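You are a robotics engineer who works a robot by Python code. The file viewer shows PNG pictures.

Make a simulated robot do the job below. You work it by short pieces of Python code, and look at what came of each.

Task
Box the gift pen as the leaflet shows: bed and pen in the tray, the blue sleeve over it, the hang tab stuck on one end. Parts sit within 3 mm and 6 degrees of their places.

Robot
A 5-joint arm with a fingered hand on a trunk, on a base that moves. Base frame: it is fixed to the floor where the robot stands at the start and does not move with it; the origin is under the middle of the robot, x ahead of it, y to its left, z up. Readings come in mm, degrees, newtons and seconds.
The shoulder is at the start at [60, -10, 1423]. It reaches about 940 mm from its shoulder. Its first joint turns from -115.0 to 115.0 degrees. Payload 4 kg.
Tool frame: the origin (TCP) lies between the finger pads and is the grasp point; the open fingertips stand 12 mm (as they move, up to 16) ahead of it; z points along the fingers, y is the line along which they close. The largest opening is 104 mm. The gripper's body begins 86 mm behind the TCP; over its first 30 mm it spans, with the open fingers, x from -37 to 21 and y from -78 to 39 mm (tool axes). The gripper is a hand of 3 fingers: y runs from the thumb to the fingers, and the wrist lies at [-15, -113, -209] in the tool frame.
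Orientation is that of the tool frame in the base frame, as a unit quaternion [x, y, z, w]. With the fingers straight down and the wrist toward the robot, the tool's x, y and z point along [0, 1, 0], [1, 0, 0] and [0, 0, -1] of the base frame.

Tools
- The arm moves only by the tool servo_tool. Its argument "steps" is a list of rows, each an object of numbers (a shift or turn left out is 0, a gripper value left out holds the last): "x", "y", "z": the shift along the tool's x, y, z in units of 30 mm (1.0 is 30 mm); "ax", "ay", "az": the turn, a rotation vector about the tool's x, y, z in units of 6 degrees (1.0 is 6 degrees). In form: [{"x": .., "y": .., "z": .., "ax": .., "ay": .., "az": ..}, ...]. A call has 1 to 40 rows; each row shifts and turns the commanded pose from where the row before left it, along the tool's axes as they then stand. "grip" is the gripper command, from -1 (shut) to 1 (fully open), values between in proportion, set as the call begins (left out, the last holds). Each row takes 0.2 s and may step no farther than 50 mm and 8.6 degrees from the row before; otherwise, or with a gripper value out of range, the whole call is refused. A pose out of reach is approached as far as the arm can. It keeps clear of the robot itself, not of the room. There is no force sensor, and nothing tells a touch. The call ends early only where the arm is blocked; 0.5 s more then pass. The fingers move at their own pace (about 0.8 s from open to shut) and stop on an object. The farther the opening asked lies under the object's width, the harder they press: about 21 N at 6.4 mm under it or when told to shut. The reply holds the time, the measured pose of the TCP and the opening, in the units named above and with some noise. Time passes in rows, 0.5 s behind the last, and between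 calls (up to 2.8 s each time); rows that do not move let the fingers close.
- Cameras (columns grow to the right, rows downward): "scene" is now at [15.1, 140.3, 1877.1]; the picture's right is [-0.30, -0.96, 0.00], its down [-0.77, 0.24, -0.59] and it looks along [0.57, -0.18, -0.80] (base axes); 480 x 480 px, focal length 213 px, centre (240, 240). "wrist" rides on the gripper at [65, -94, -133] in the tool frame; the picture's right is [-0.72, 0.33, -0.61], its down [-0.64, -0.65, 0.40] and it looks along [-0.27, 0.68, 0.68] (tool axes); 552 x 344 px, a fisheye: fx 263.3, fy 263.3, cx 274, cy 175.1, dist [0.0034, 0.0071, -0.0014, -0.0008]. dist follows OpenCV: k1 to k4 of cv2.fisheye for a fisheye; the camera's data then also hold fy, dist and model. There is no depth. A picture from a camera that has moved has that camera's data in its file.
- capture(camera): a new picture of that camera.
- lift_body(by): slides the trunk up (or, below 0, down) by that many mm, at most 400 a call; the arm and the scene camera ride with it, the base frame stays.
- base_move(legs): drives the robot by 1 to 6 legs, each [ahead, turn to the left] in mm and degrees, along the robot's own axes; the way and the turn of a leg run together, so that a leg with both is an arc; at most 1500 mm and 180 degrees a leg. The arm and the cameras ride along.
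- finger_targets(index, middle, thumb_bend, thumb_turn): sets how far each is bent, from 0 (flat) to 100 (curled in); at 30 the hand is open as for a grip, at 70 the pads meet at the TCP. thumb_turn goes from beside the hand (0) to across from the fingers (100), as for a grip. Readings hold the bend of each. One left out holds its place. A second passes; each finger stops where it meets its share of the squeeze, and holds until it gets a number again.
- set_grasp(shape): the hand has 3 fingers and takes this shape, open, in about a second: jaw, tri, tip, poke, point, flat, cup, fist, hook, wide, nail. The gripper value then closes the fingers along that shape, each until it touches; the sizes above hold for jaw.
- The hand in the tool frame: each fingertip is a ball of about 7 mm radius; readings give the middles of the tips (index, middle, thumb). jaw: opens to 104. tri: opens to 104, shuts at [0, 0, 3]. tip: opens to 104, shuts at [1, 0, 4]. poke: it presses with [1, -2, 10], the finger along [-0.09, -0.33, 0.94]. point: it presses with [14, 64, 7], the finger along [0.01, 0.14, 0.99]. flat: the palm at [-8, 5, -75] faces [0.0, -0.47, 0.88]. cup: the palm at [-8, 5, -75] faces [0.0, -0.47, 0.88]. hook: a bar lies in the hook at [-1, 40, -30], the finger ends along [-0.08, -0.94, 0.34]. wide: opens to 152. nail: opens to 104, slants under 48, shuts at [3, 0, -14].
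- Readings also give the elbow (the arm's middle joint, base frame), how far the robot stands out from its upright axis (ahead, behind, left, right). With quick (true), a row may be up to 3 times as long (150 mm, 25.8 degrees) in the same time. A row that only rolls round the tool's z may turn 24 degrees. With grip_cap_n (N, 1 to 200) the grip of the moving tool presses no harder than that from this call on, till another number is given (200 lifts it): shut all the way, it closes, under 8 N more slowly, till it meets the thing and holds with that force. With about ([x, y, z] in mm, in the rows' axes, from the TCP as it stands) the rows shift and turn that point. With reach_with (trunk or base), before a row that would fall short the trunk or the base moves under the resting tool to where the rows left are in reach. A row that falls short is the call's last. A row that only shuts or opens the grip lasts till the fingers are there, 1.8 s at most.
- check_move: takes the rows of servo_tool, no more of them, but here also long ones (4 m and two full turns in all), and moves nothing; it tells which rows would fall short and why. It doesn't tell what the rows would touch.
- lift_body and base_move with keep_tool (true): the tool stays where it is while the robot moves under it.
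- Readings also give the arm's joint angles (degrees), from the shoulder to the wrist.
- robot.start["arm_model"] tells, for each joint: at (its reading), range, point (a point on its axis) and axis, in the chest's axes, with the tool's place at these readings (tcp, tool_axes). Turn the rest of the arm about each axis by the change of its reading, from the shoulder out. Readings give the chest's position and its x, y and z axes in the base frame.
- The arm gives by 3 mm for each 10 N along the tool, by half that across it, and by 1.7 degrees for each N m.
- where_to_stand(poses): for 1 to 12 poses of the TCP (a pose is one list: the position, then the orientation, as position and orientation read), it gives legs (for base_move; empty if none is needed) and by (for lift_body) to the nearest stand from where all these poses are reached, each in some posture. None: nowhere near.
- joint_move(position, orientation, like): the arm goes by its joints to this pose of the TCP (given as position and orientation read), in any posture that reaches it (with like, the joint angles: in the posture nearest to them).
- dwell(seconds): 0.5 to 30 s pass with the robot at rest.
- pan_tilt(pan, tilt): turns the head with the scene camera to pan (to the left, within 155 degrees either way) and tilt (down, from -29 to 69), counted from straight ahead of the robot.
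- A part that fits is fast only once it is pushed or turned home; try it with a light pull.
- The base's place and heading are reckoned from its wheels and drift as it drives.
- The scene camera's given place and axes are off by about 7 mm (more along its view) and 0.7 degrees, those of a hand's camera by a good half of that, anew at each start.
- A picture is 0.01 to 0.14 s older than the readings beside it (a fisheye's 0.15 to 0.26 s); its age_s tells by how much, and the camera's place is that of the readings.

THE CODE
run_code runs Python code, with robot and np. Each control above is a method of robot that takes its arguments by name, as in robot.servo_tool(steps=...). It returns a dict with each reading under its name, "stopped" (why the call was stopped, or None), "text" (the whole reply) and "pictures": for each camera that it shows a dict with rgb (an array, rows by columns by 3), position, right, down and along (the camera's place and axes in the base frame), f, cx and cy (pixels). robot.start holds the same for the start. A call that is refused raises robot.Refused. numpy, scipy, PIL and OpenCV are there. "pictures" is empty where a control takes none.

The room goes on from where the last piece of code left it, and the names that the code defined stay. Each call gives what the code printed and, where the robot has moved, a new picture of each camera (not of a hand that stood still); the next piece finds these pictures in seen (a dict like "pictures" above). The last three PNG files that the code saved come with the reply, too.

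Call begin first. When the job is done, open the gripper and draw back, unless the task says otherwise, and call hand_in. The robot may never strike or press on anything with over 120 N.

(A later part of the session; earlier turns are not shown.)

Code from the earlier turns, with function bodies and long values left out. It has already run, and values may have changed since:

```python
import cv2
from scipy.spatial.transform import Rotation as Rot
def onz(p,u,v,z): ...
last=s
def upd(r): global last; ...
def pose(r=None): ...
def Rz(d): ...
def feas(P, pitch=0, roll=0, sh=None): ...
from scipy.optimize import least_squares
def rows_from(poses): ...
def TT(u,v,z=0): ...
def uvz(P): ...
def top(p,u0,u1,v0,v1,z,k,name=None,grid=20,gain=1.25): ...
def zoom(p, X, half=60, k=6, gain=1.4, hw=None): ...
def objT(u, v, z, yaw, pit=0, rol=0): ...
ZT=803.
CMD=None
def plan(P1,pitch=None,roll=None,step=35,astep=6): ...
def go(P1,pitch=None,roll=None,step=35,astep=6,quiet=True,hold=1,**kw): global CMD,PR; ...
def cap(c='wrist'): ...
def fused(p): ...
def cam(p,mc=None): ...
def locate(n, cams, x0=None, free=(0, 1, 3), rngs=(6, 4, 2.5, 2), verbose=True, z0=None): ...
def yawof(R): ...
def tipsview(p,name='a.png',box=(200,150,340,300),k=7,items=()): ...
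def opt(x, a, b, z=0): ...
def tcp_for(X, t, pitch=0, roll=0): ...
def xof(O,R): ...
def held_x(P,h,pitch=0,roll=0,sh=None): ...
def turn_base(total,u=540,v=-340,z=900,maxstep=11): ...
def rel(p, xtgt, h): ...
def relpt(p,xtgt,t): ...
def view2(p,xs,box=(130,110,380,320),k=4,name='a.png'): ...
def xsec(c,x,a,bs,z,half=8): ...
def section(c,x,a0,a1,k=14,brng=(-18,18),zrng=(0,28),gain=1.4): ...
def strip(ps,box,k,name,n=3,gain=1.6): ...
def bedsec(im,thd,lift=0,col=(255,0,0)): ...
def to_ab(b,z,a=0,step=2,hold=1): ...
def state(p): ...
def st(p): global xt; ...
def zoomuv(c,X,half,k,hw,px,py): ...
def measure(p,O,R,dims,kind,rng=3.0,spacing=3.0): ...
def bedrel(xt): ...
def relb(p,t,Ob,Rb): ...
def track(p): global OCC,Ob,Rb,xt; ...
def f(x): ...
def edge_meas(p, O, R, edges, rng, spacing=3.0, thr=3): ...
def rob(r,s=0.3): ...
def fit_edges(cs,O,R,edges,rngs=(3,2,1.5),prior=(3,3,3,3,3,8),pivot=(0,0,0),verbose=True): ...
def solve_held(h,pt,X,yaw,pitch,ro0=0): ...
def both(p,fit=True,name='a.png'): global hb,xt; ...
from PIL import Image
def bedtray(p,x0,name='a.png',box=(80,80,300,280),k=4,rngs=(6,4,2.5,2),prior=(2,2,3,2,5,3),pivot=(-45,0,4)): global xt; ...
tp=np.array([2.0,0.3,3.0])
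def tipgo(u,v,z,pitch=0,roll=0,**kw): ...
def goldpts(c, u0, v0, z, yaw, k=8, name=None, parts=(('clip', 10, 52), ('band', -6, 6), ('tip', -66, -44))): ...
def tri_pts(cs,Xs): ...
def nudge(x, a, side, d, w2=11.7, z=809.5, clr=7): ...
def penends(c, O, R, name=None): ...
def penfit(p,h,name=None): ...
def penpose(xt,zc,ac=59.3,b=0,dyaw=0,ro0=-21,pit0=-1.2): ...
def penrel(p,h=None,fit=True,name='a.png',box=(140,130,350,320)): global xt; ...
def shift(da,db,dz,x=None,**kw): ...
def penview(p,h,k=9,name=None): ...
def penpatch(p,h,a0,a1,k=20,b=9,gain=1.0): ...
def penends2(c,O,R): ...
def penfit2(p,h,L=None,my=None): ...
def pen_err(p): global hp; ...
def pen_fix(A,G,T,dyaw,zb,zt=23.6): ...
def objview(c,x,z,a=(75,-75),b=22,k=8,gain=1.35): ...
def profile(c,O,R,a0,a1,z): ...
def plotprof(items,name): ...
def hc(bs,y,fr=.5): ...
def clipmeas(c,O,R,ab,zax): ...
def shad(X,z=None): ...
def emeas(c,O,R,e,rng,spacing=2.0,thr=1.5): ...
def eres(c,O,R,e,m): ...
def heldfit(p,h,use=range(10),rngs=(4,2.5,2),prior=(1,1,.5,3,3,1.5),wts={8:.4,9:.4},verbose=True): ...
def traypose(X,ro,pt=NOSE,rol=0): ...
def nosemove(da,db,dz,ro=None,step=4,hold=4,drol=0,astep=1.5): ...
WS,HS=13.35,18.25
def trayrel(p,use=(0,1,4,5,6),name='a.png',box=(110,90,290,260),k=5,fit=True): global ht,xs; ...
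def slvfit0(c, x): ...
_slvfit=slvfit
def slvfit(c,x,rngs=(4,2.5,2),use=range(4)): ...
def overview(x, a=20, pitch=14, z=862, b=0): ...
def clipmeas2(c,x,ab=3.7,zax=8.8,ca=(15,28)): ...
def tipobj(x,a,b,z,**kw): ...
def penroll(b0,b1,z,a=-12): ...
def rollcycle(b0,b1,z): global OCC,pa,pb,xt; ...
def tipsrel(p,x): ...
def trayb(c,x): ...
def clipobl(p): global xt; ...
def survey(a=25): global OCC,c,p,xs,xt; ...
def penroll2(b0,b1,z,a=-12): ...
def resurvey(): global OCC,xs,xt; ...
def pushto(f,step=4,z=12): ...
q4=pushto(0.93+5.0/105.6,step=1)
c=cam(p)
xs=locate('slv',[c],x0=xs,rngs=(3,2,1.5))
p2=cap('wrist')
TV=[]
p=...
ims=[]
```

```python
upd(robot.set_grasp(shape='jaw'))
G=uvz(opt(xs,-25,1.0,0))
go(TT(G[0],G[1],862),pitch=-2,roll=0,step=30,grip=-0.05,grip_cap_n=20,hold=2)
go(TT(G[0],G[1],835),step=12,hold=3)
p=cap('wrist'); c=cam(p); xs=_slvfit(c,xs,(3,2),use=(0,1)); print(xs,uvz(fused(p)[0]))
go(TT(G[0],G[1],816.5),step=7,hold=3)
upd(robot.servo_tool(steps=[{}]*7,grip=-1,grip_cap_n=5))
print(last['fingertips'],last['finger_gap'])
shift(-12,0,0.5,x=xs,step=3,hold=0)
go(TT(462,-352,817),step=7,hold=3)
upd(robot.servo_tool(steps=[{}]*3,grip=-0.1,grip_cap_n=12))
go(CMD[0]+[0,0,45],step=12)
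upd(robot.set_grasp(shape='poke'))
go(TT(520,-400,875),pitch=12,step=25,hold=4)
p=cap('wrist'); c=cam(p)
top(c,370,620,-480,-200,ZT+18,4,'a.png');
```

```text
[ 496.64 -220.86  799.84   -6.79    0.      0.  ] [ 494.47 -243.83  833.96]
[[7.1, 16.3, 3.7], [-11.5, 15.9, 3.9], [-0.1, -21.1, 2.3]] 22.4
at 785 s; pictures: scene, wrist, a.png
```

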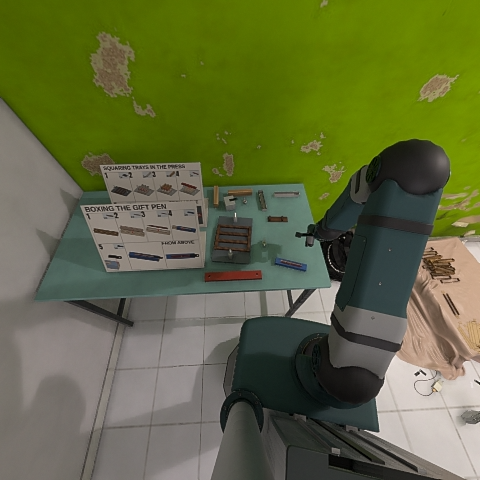

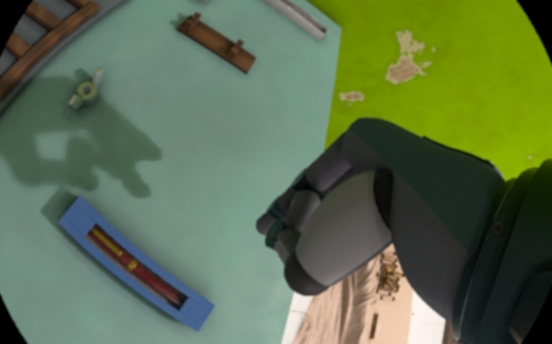

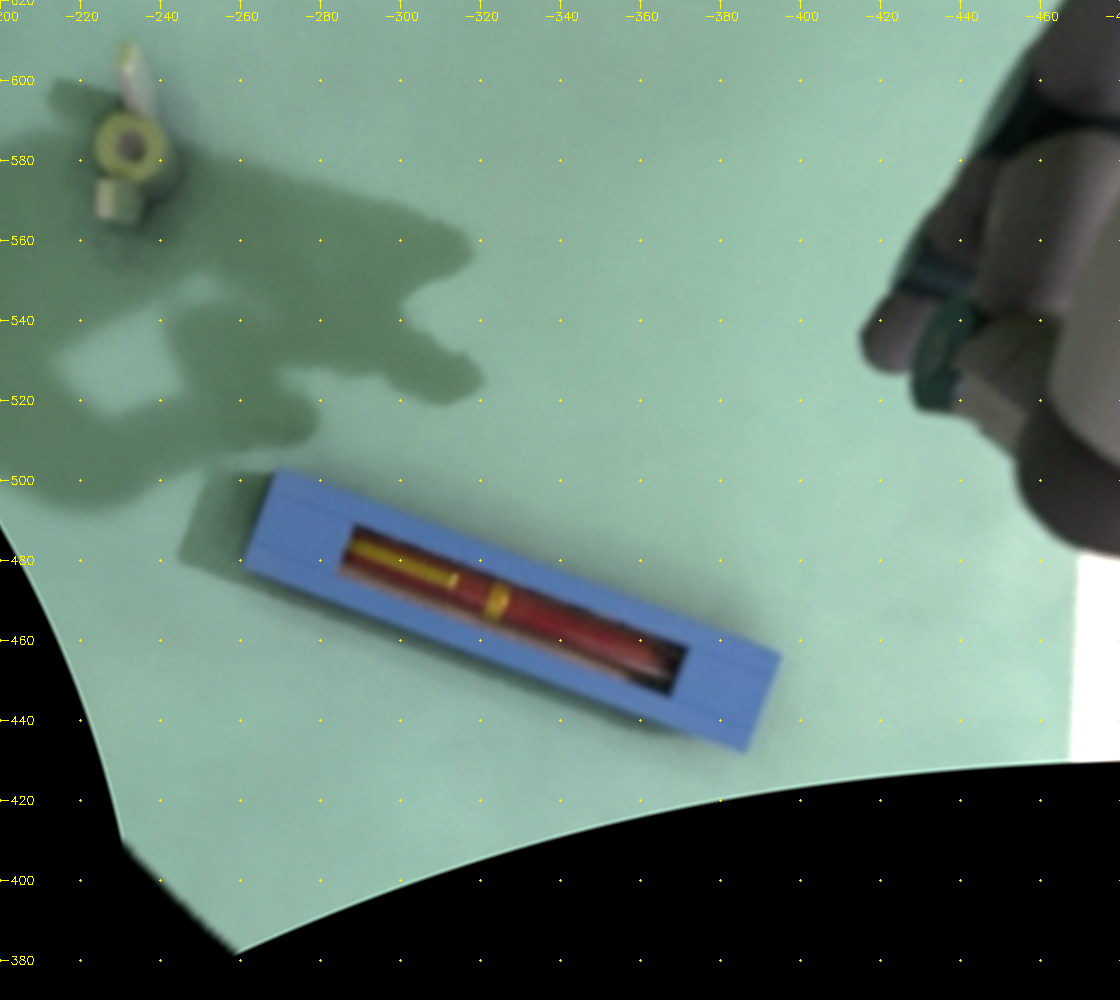

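```python
xs=locate('slv',[c],x0=[467.5,-327.8,ZT,-20.3,0,0],rngs=(4,3,2))
def findbox(c,x0,win=110):
    k=2; u0,v0=x0[0],x0[1]; im=top(c,u0-win,u0+win,v0-win,v0+win,ZT+16,k,grid=0,gain=1).astype(float)
    m=((im[...,2]-im[...,1])>12)&(im[...,2]>45); ys,xs_=np.nonzero(m)
    (cx,cy),(w,h),ang=cv2.minAreaRect(np.stack([xs_,ys],1).astype(np.float32))
    if w<h: ang+=90
    yaw=-ang; yaw+=180*np.round((x0[3]-yaw)/180)
    x=np.array([u0+win-cy/k,v0+win-cx/k,ZT,yaw,0,0]); print('coarse',x[[0,1,3]],max(w,h)/k,min(w,h)/k)
    return locate('slv',[c],x0=x,rngs=(5,3,2))
def lookbox(x,name='a.png'):
    P=TT(x[0]+45,x[1]-72,885); go(P,pitch=12,roll=0,step=25,hold=4); q=cap('wrist'); c=cam(q)
    x=findbox(c,x)
    if name: top(c,380,720,-480,-200,ZT+18,3,name)
    return x,q
def arcpush(x,a,side,dyaw,piv,z=11.5,clr=6,r=7.5):
    C=opt(x,piv,0,z); F=opt(x,a,side*(WS+r),z); F0=opt(x,a,side*(WS+r+clr),z)
    q=uvz(F0); tipgo(q[0],q[1],q[2]+35,step=25,hold=0); tipgo(*q,step=9,hold=1); tipgo(*uvz(F),step=3,hold=0)
    n=max(1,int(np.ceil(abs(dyaw)/2.5))); ps=[CMD]
    for i in range(1,n+1):
        P=tcp_for(C+Rz(dyaw*i/n)@(F-C),tp,0,0); ps.append((P,feas(P,0,0)))
    back=Rz(dyaw)@(F0-F)
    rows=rows_from(ps)+[{}]*2
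    r_=upd(robot.servo_tool(steps=rows)); assert not r_['stopped'],r_['text']
    globals()['CMD']=ps[-1]
    go(CMD[0]+back,step=4,hold=0); go(CMD[0]+[0,0,35],step=12,hold=0)
    xn=np.array(x,float); xn[:2]=uvz(C+Rz(dyaw)@(opt(x,0,0,z)-C))[:2]; xn[3]+=dyaw; print('predicted',xn[[0,1,3]]); return xn
xn=arcpush(xs,50,-1,-40,-58)
xs,p=lookbox(xn)
```

```text
slv [ 467.41 -327.94  799.84  -20.37    0.      0.  ] n 131 mad 0.51
predicted [ 497.63 -353.64  -60.37]
coarse [ 505.25 -352.89  -56.  ] 136.0931396484375 28.188451766967773
slv [ 505.14 -352.96  799.84  -56.05    0.      0.  ] n 119 mad 0.46
at 796 s; pictures: scene, wrist, a.png
```

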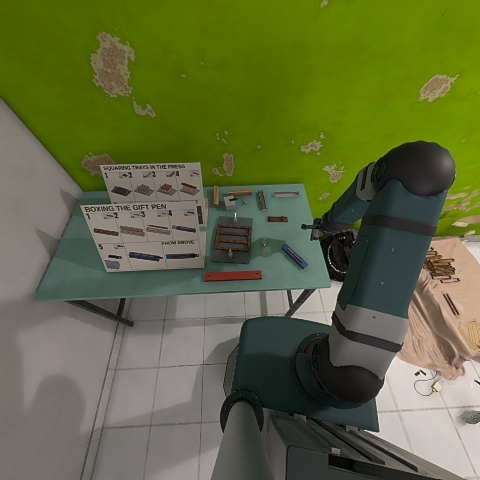

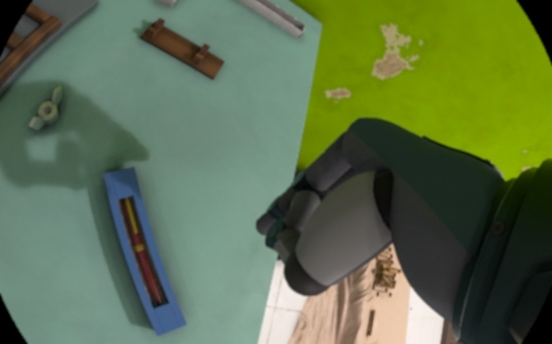

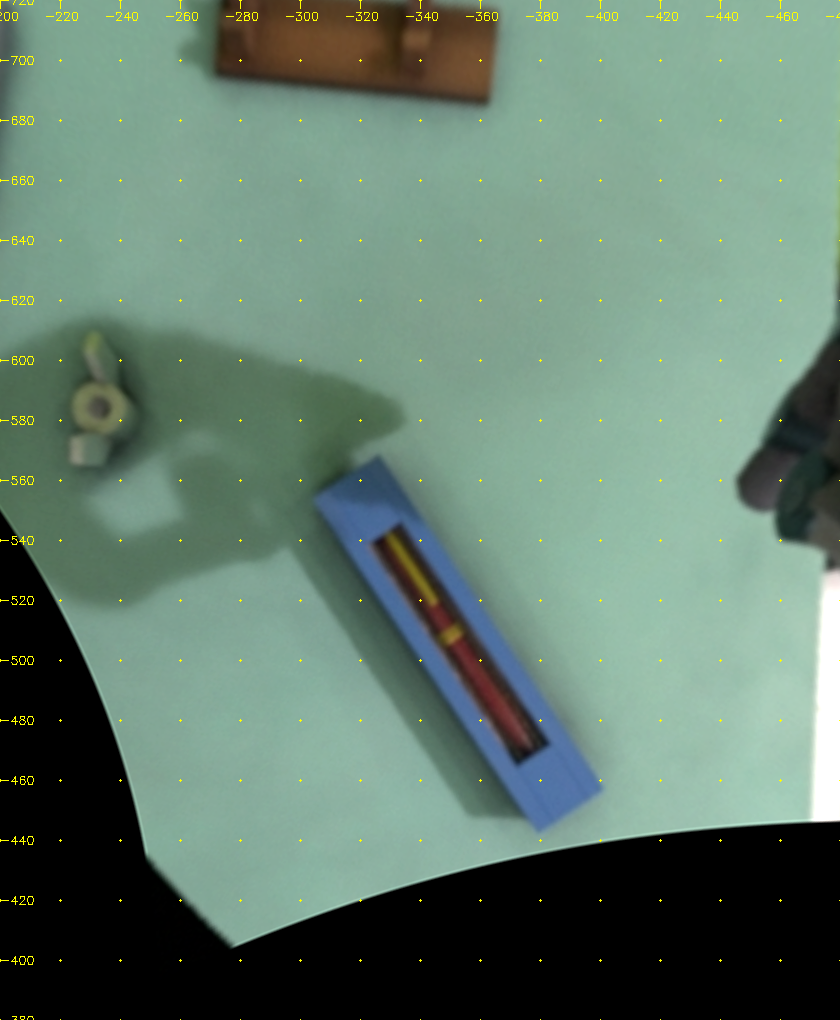

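```python
xn=arcpush(xs,50,-1,-41,-67)
xs,p=lookbox(xn,'b.png')
xn=arcpush(xs,-50,+1,-50,67)
xs,p=lookbox(xn)
```

```text
predicted [ 516.05 -398.6   -97.05]
coarse [ 519.66 -398.63  -94.24] 136.62567138671875 28.329790115356445
slv [ 519.72 -399.05  799.84  -94.2     0.      0.  ] n 107 mad 0.18
predicted [ 547.34 -349.62 -144.2 ]
coarse [ 545.37 -339.67 -145.15] 136.50640869140625 28.186370849609375
slv [ 544.91 -340.09  799.84 -145.21    0.      0.  ] n 91 mad 0.19
at 819 s; pictures: scene, wrist, b.png, a.png
```

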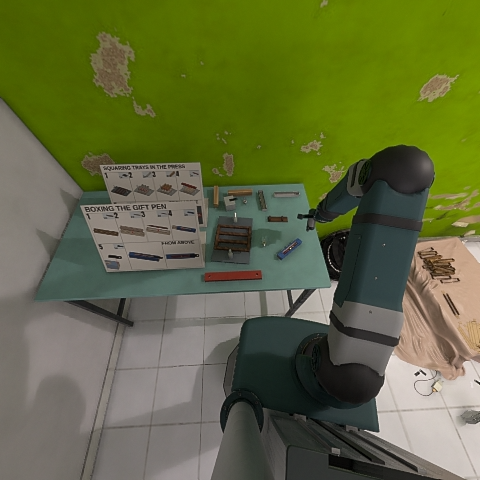

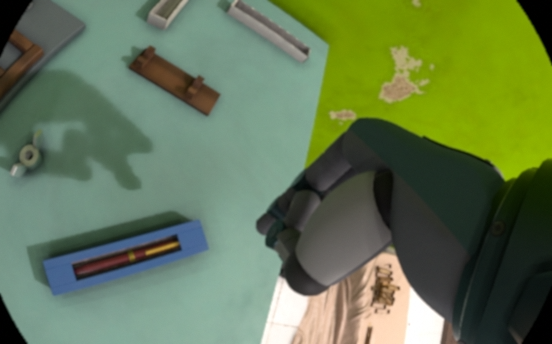

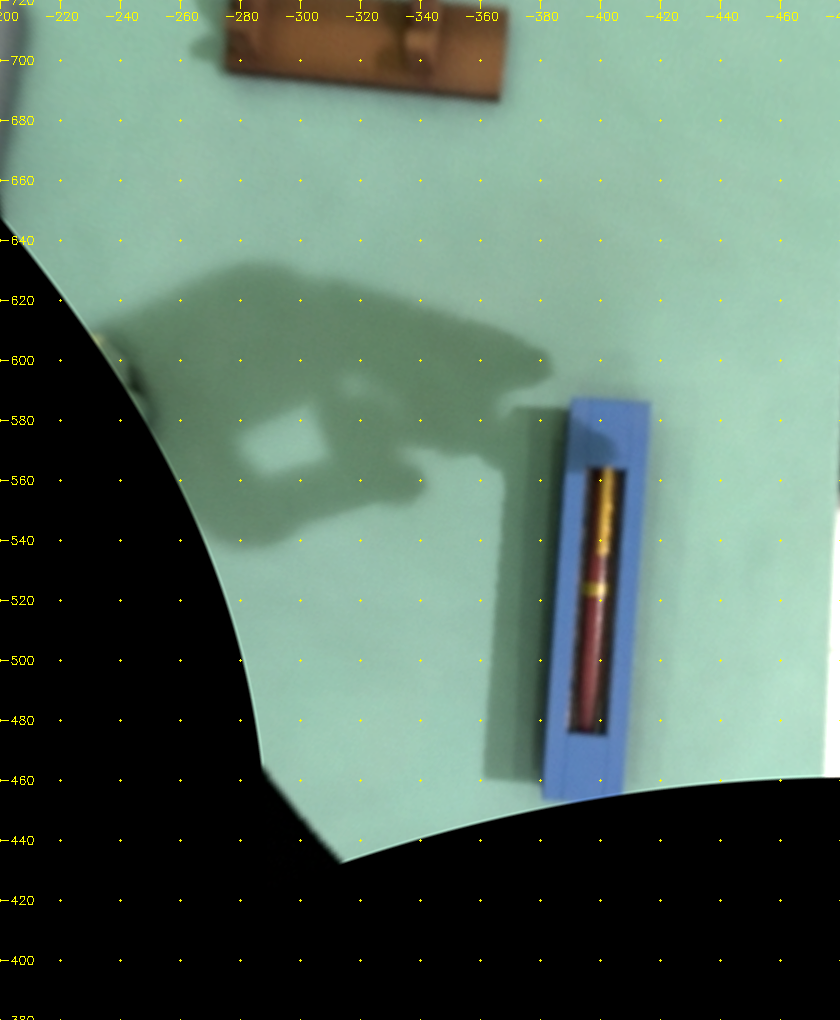

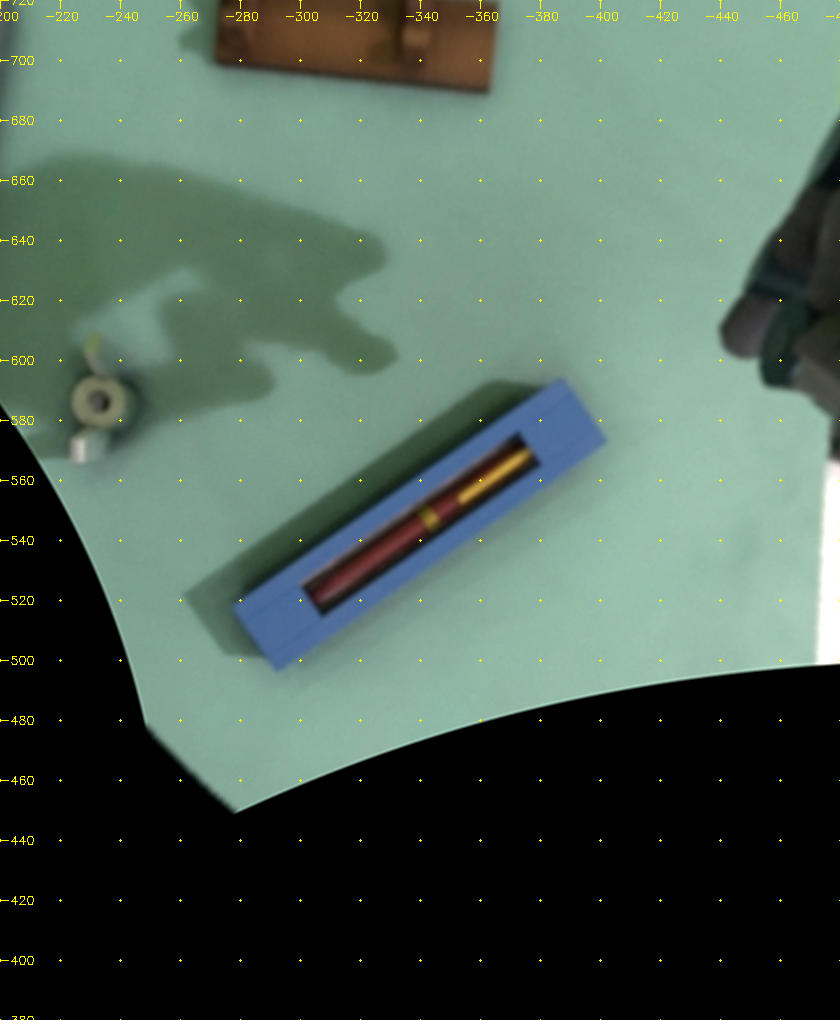

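```python
xn=arcpush(xs,50,-1,-17,-67)
xs,p=lookbox(xn,None)
xn=arcpush(xs,-50,+1,-198.0-xs[3]+1.0,67)
xs,p=lookbox(xn)
G=opt(xs,62,0,30); print(uvz(G),yawof(feas(G,0,0)))
```

```text
predicted [ 527.15 -348.87 -162.21]
coarse [ 527.47 -349.81 -160.35] 136.45167541503906 28.084087371826172
slv [ 527.04 -350.01  799.84 -160.45    0.      0.  ] n 92 mad 0.19
predicted [ 569.04 -349.07 -197.  ]
coarse [ 574.48 -344.46 -197.34] 136.60675048828125 28.206954956054688
slv [ 574.25 -344.57  799.84 -197.27    0.      0.  ] n 124 mad 0.51
[ 555.85 -403.78  829.84] -17.513468137702358
at 838 s; pictures: scene, wrist, a.png
```

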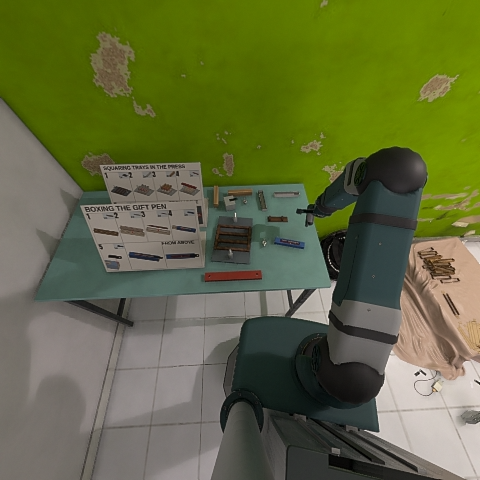

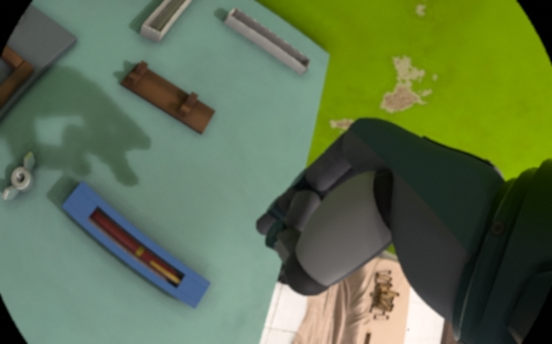

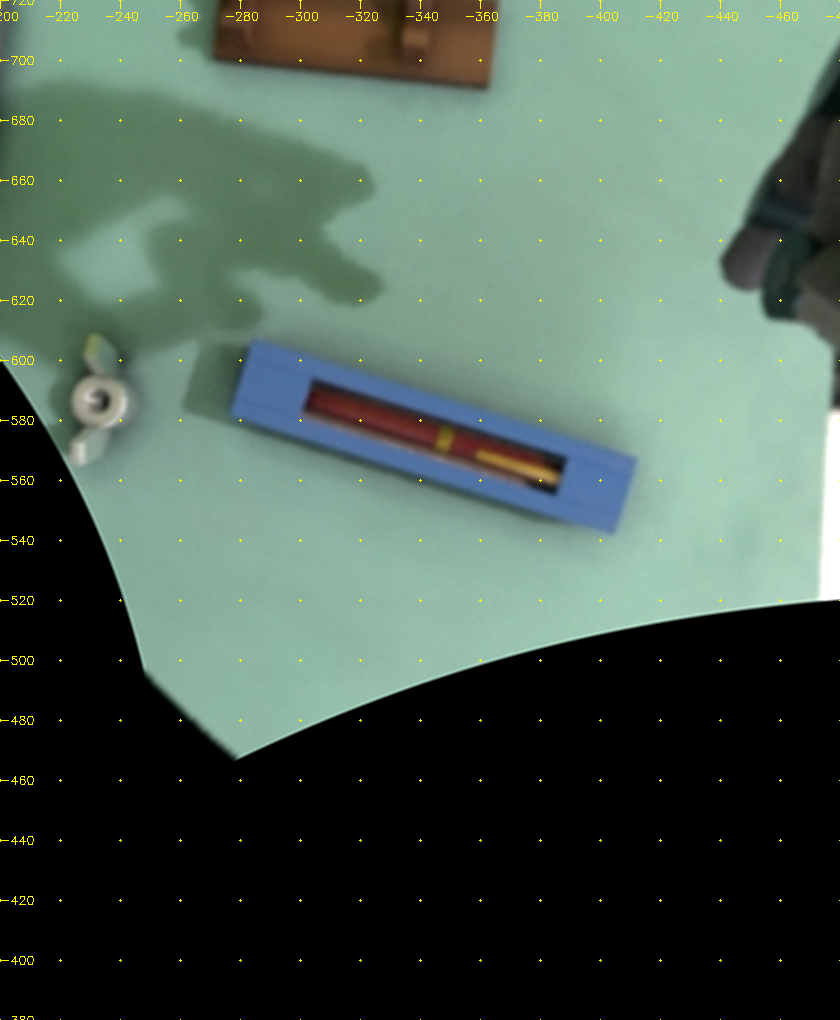

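```python
xs=np.array([574.25,-344.57,ZT,-17.27,0,0])   # from here: +a = left = tip end; cap end at a=-67
TL,TW=41.5,14.6
NK=(-.33,-.34,-.33)
def tabedges(L=None,W=None):
    L=L or TL; W=W or TW  # origin: middle of inner end, x left
    return [((-1.5,W/2,0),(-L+8,W/2,0),(0,1,0),NK,0),((-1.5,-W/2,0),(-L+8,-W/2,0),(0,-1,0),NK,0),((0,-W/2+1.5,0),(0,W/2-1.5,0),(1,0,0),NK,0),((-L,-2,0),(-L,2,0),(-1,0,0),NK,0)]
cs=[cam(q) for q in TV]
y=np.array([829.5,-85,ZT+45.3,7,41.5,14.6])
for rng in (3,2,1.5):
    E=tabedges(*y[4:]); M=[(c,k,emeas(c,*objT(*y[:4]),E[k],rng,spacing=1.5)) for c in cs for k in range(4)]; M=[m for m in M if len(m[2])]; y0=y.copy()
    def f(y):
        out=[]
        for c,k,m in M:
            T=m[0]*[y[4]/y0[4] if k==3 else 1,y[5]/y0[5],1]
            out.append(rob(eres(c,*objT(*y[:4]),E[k],[T,m[1],m[2]])))
        return np.concatenate(out)
    o=least_squares(f,y); y=o.x
print(y,y[2]-ZT,np.abs(o.fun).mean())
xtab=np.r_[y[:4],0,0]; TL,TW=y[4:]
c=cs[1]
for px in ((156,52),(9,142),(117,0)): print(px,uvz(onz(c,*px,ZT+2)) if True else 0)
G=opt(xtab,-16.5,0,0); print(uvz(G)); P=tcp_for(G+[0,0,4],[2.5,-0.2,-14.4]); R=feas(P); print(uvz(P),yawof(R),uvz(P+R@[65,-94,-133]))
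```

```text
[828.   -85.21 846.29   8.77  40.92  15.31] 46.453420260864505 0.2264041984120421
(156, 52) [893.63  24.46 801.84]
(9, 142) [703.87  36.55 801.84]
(117, 0) [902.5  130.   801.84]
[ 830.51 -101.52  846.29]
[ 831.2  -103.93  835.89] 11.43690569411255 [726.18 -58.86 968.89]
at 838 s; pictures: none, as the robot has not moved
```

```python
go(TT(680,-300,905),pitch=0,step=30)
upd(robot.set_grasp(shape='nail'))
tn=np.array([2.3,-0.2,-14.4])
go(tcp_for(G+[0,0,60],tn),step=30,grip=-0.53,grip_cap_n=20,hold=2)
go(tcp_for(G+[0,0,20],tn),step=10,hold=4)
p=cap('wrist'); c=cam(p); print(last['fingertips'],last['finger_gap'])
def tabfit(c,x,use=(0,1,2),rngs=(4,2.5,1.5),E=None,free=(0,1,3)):
    E=E or tabedges(); x=np.array(x,float); free=list(free)
    for rng in rngs:
        M=[(k,emeas(c,*objT(*x),E[k],rng,spacing=1.5)) for k in use]; M=[(k,m) for k,m in M if len(m)]
        def f(y):
            xx=x.copy(); xx[free]=y; return np.r_[np.concatenate([rob(eres(c,*objT(*xx),E[k],m)) for k,m in M]),(y-x[free])/30]
        o=least_squares(f,x[free]); x[free]=o.x
    print('tab',x,[(k,len(m[0])) for k,m in M],np.round(np.abs(o.fun).mean(),2)); return x
xtab=tabfit(c,xtab)
print(tipsrel(p,xtab))
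def tabbox(x): 
    O,R=objT(*x); return (O-R[:,0]*TL/2-R[:,2]*.8,R,[TL,TW,.8],(255,0,0))
view2(p,[tabbox(xtab)],box=(200,160,340,300),k=6)
```

```text
[[2.2, 18.5, -13.8], [-9.0, -4.5, -46.8], [1.3, -19.8, -15.1]] 23.9
tab [827.83 -84.15 846.29   8.9    0.     0.  ] [(0, 14), (1, 28), (2, 10)] 0.07
[array([-15.34,  17.59,  64.38]), array([-17.97, -20.63,  65.72])]
at 845 s; pictures: scene, wrist, a.png
```

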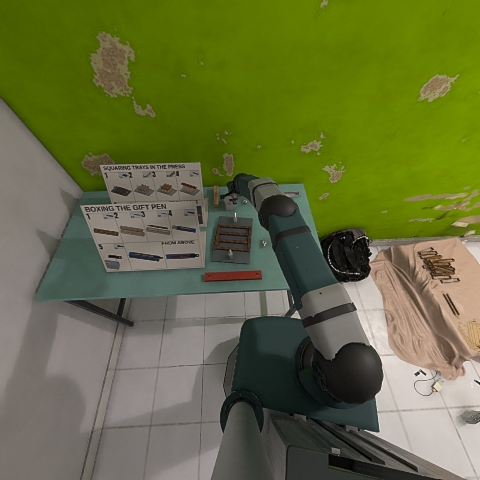

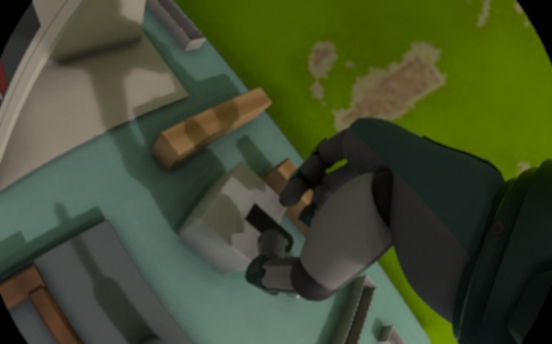

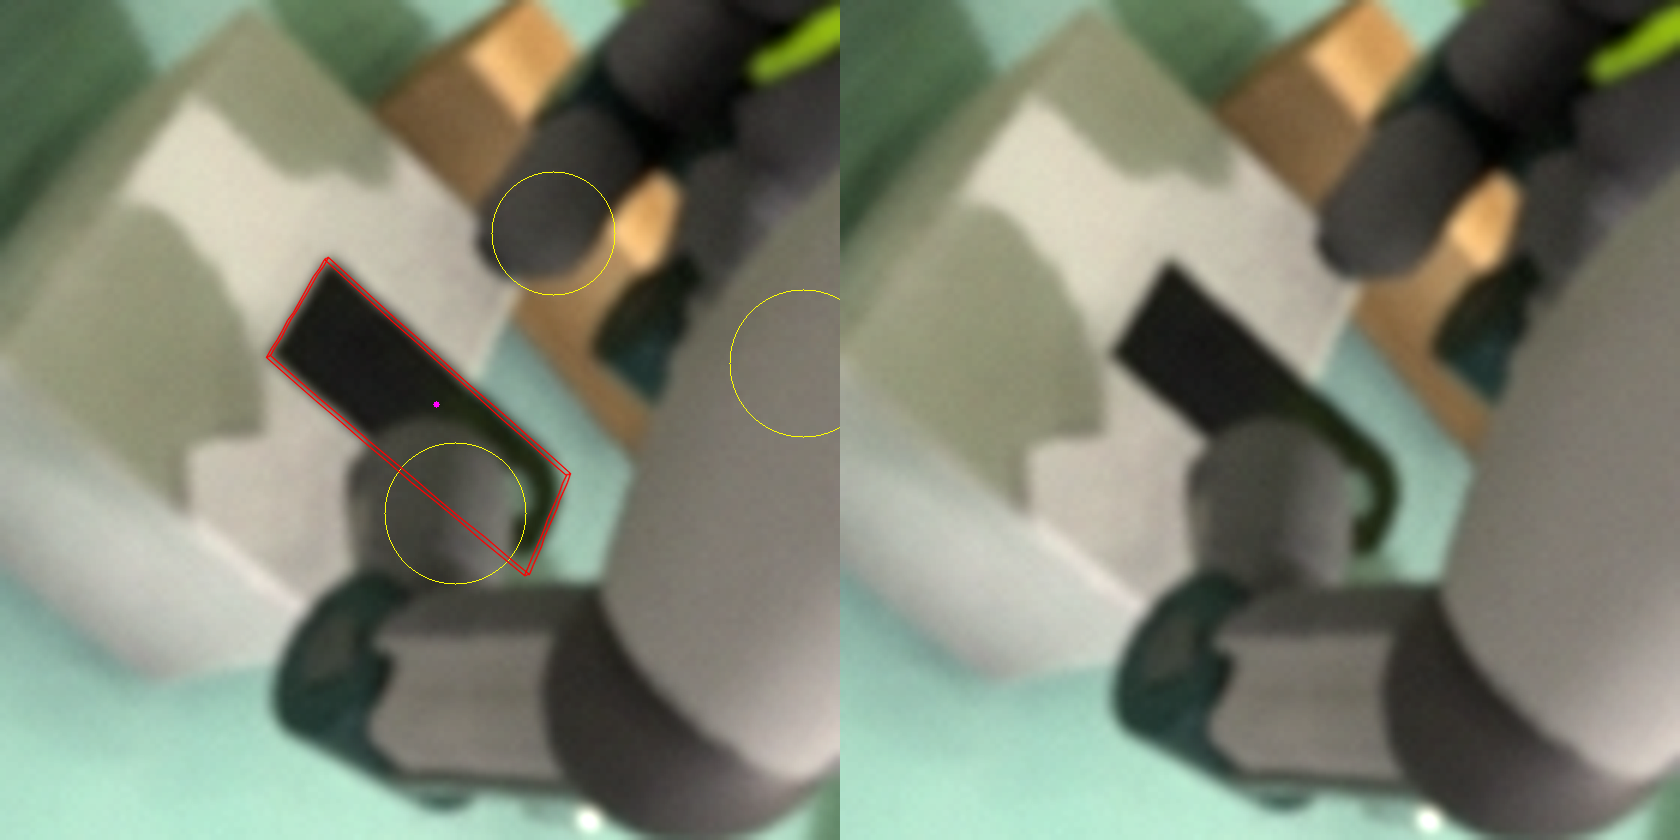

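```python
ZB=45.5
shift(-0.5,1.5,-10.5,x=xtab,step=4,hold=4)
pa=cap('wrist'); xtab=tabfit(cam(pa),xtab); I,T=tipsrel(pa,xtab); print(I,T); m=(I+T)/2
shift(0,-m[1]*.8,ZB+4.5-m[2],x=xtab,step=2,hold=4)
pb=cap('wrist'); xtab=tabfit(cam(pb),xtab); print(tipsrel(pb,xtab),uvz(pose()[0]-CMD[0]),last['fingertips'])
Image.fromarray(np.hstack([tipsview(q,None,(210,160,340,290),7,items=[tabbox(xtab)]) for q in (pa,pb)])).save('a.png')
```

```text
tab [827.29 -83.77 846.29   9.13   0.     0.  ] [(0, 16), (1, 29), (2, 10)] 0.11
[-15.61  20.73  54.2 ] [-18.1  -17.49  55.56]
tab [827.07 -83.9  846.29   8.92   0.     0.  ] [(0, 21), (1, 29), (2, 10)] 0.14
[array([-15.11,  19.98,  51.83]), array([-17.73, -18.25,  53.02])] [-0.85  2.24  1.49] [[2.2, 18.5, -13.8], [-9.0, -4.5, -46.8], [1.3, -19.8, -15.1]]
at 848 s; pictures: scene, wrist, a.png
```

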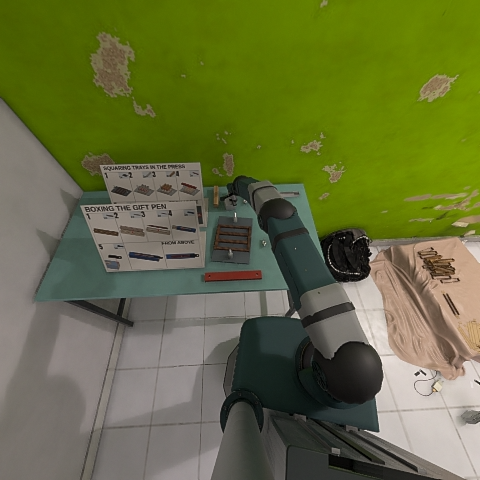

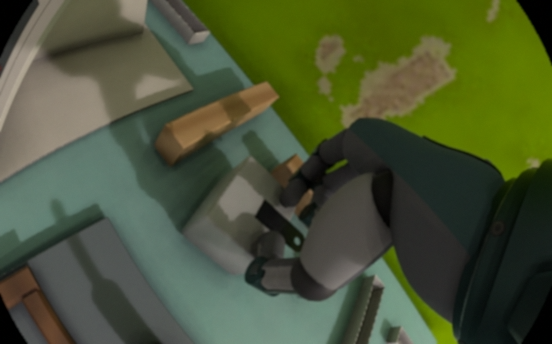

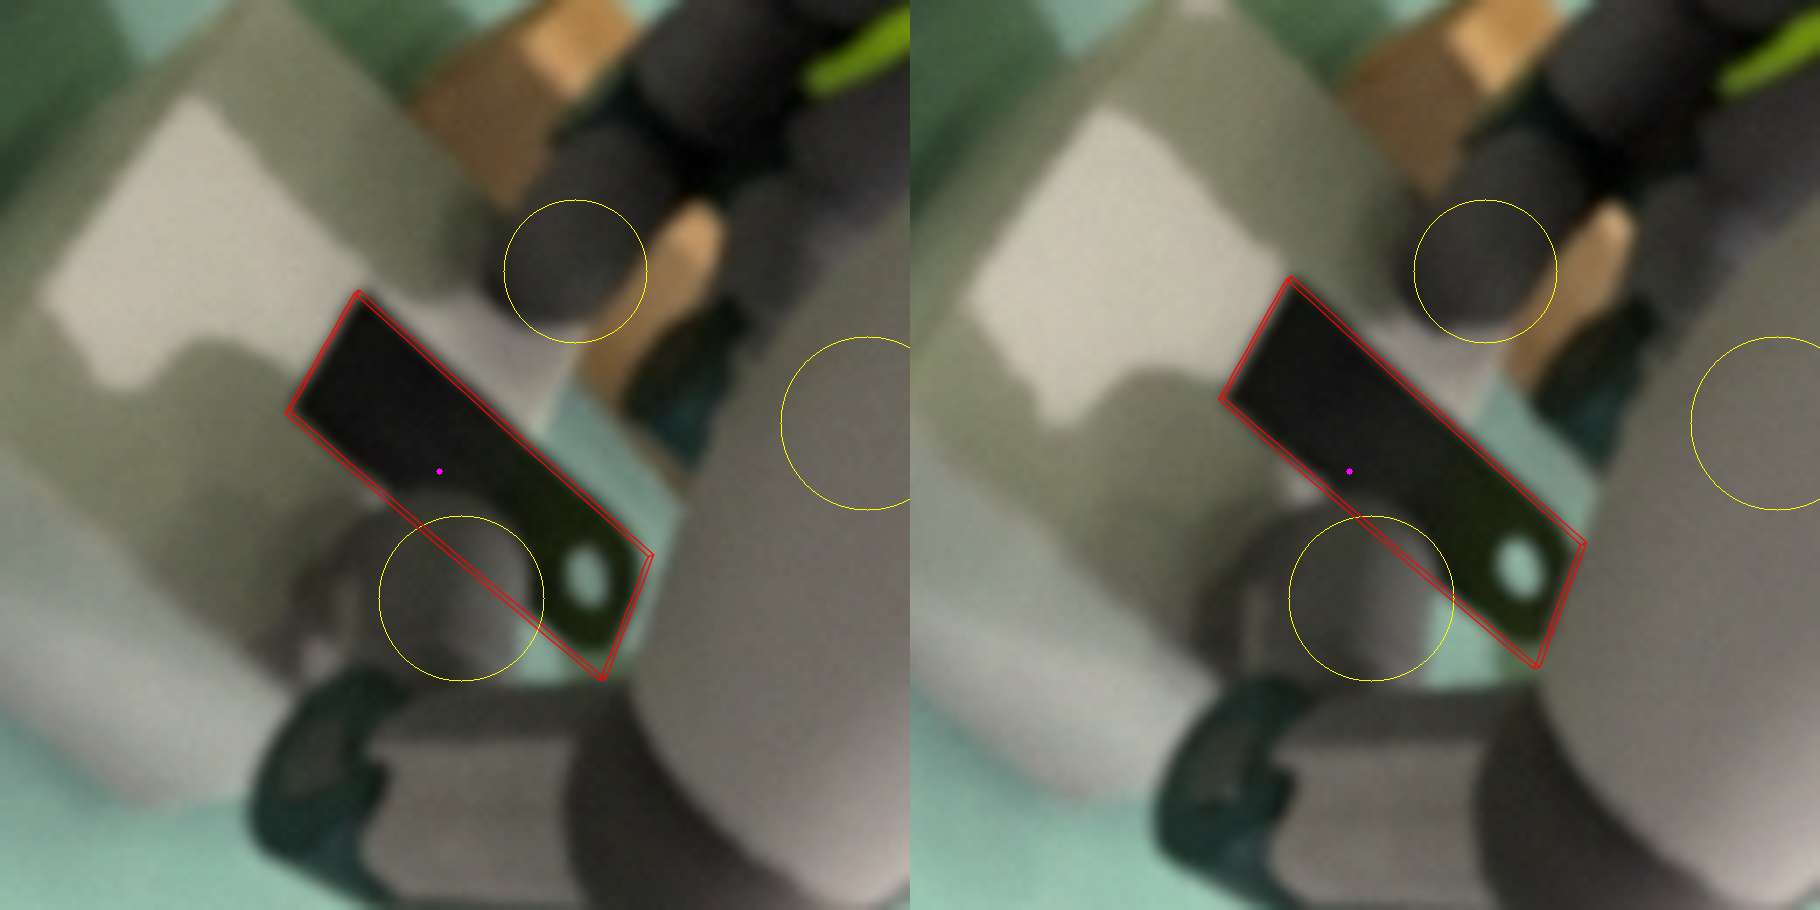

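```python
xtab0=xtab.copy()
upd(robot.servo_tool(steps=[{}]*5,grip=-1,grip_cap_n=5))
pc=cap('wrist'); print(last['fingertips'],last['finger_gap'],tipsrel(pc,xtab),uvz(pose()[0]-CMD[0]))
def crop(q,box=(210,160,340,290),k=7,gain=2.0,gam=0.8):
    a=np.array(Image.fromarray(q['rgb']).crop(box).resize(((box[2]-box[0])*k,(box[3]-box[1])*k),Image.BICUBIC))/255.
    return np.clip(255*(a*gain)**gam,0,255).astype(np.uint8)
Image.fromarray(np.hstack([crop(pb),crop(pc)])).save('a.png')
```

```text
[[4.4, 9.6, -16.4], [-9.1, -3.7, -52.3], [2.1, -13.0, -15.7]] 11.5 [array([-13.65,   9.78,  52.96]), array([-16.96, -12.69,  52.26])] [-1.92  1.59 -0.31]
at 850 s; pictures: scene, wrist, a.png
```

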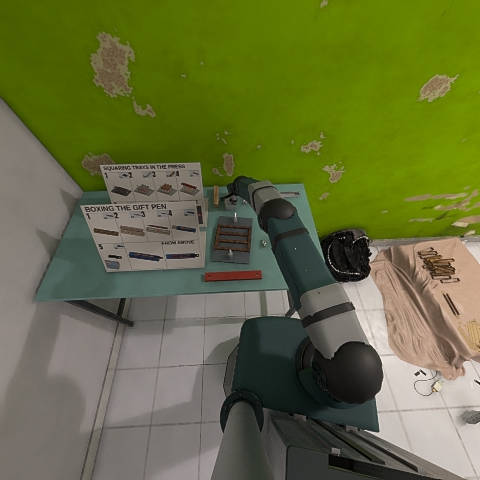

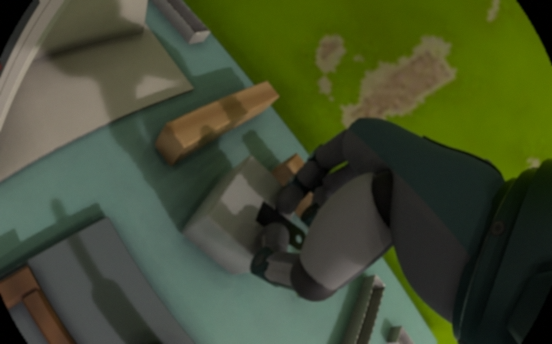

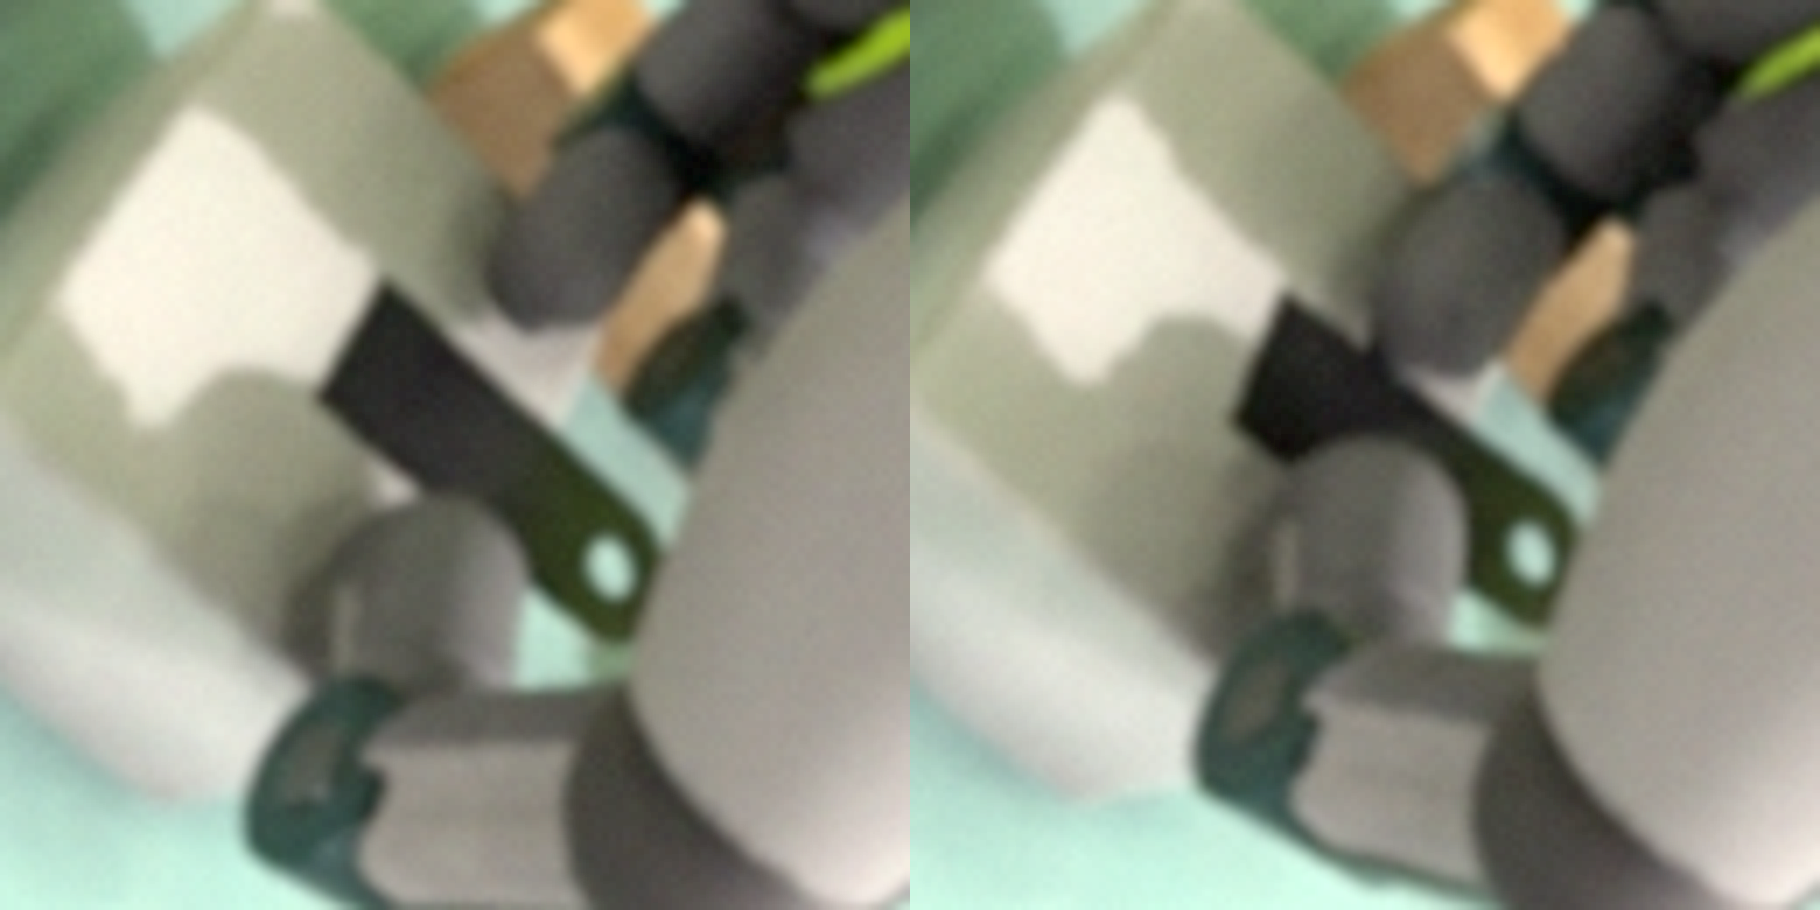

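```python
go(CMD[0]+[0,0,8],step=8,hold=4)
pd_=cap('wrist'); print(last['fingertips'],last['finger_gap'],tipsrel(pd_,xtab))
Image.fromarray(np.hstack([crop(pc),crop(pd_)])).save('a.png')
```

```text
[[4.3, 4.1, -14.2], [-8.3, -3.6, -51.3], [2.8, -6.7, -15.4]] 0.2 [array([-14.  ,   4.08,  57.69]), array([-15.99,  -6.63,  58.91])]
at 851 s; pictures: scene, wrist, a.png
```

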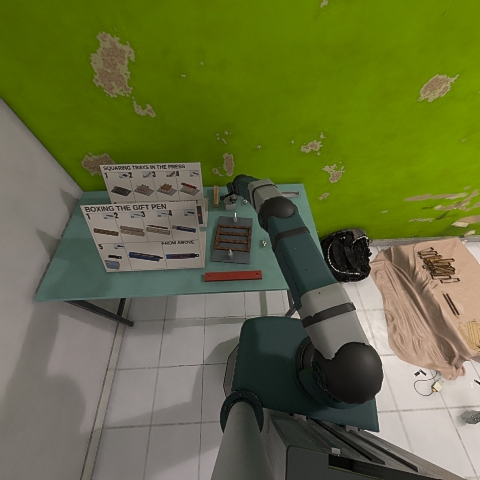

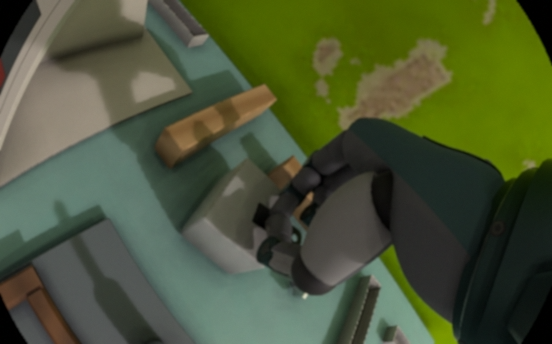

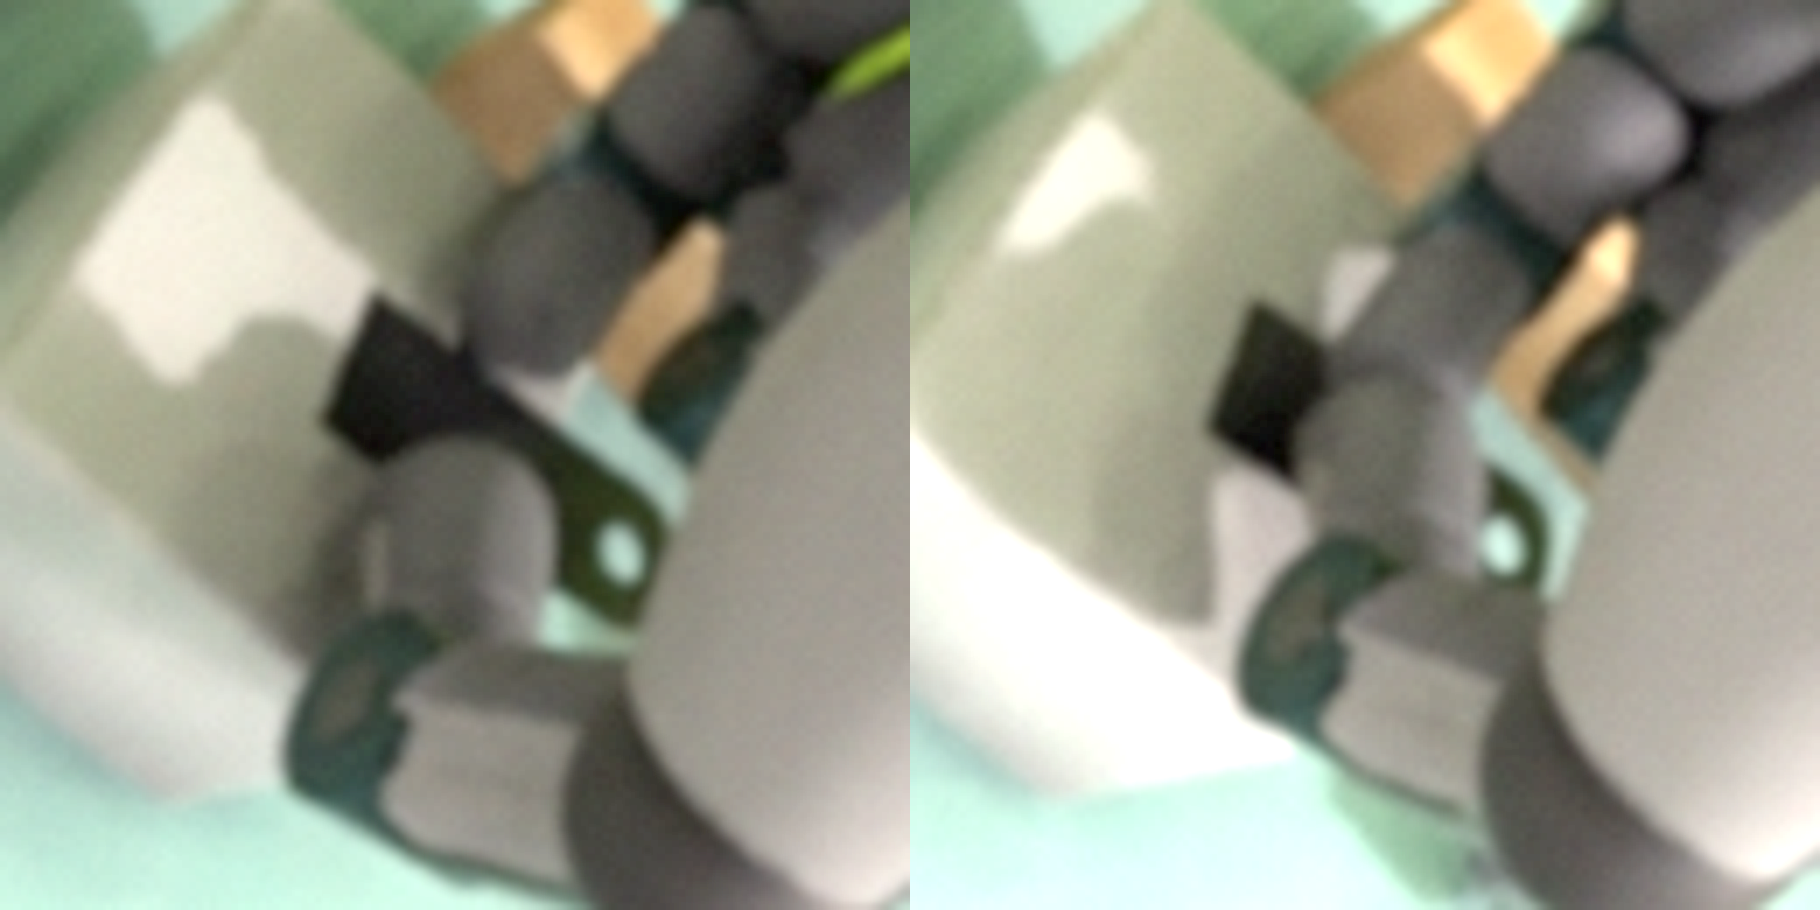

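```python
go(CMD[0]+[0,0,14],step=8,hold=1)
upd(robot.servo_tool(steps=[{}]*5,grip=-0.53,grip_cap_n=20))
go(CMD[0]+TT(0,-25,6)-TT(0,0,0),step=10,hold=4)
p=cap('wrist'); c=cam(p)
top(c,780,880,-150,-40,ZT+46,8,'b.png',gain=1.6)
x_=xtab0.copy(); x_[0]-=2.5; x_[3]+=9
xtab=tabfit(c,x_,use=(0,1,2,3),rngs=(5,3,1.5))
view2(p,[tabbox(xtab)],box=(160,130,320,290),k=5)
```

```text
tab [825.9  -84.64 846.29  17.44   0.     0.  ] [(0, 29), (1, 27), (2, 10), (3, 3)] 0.06
at 856 s; pictures: scene, wrist, b.png, a.png
```

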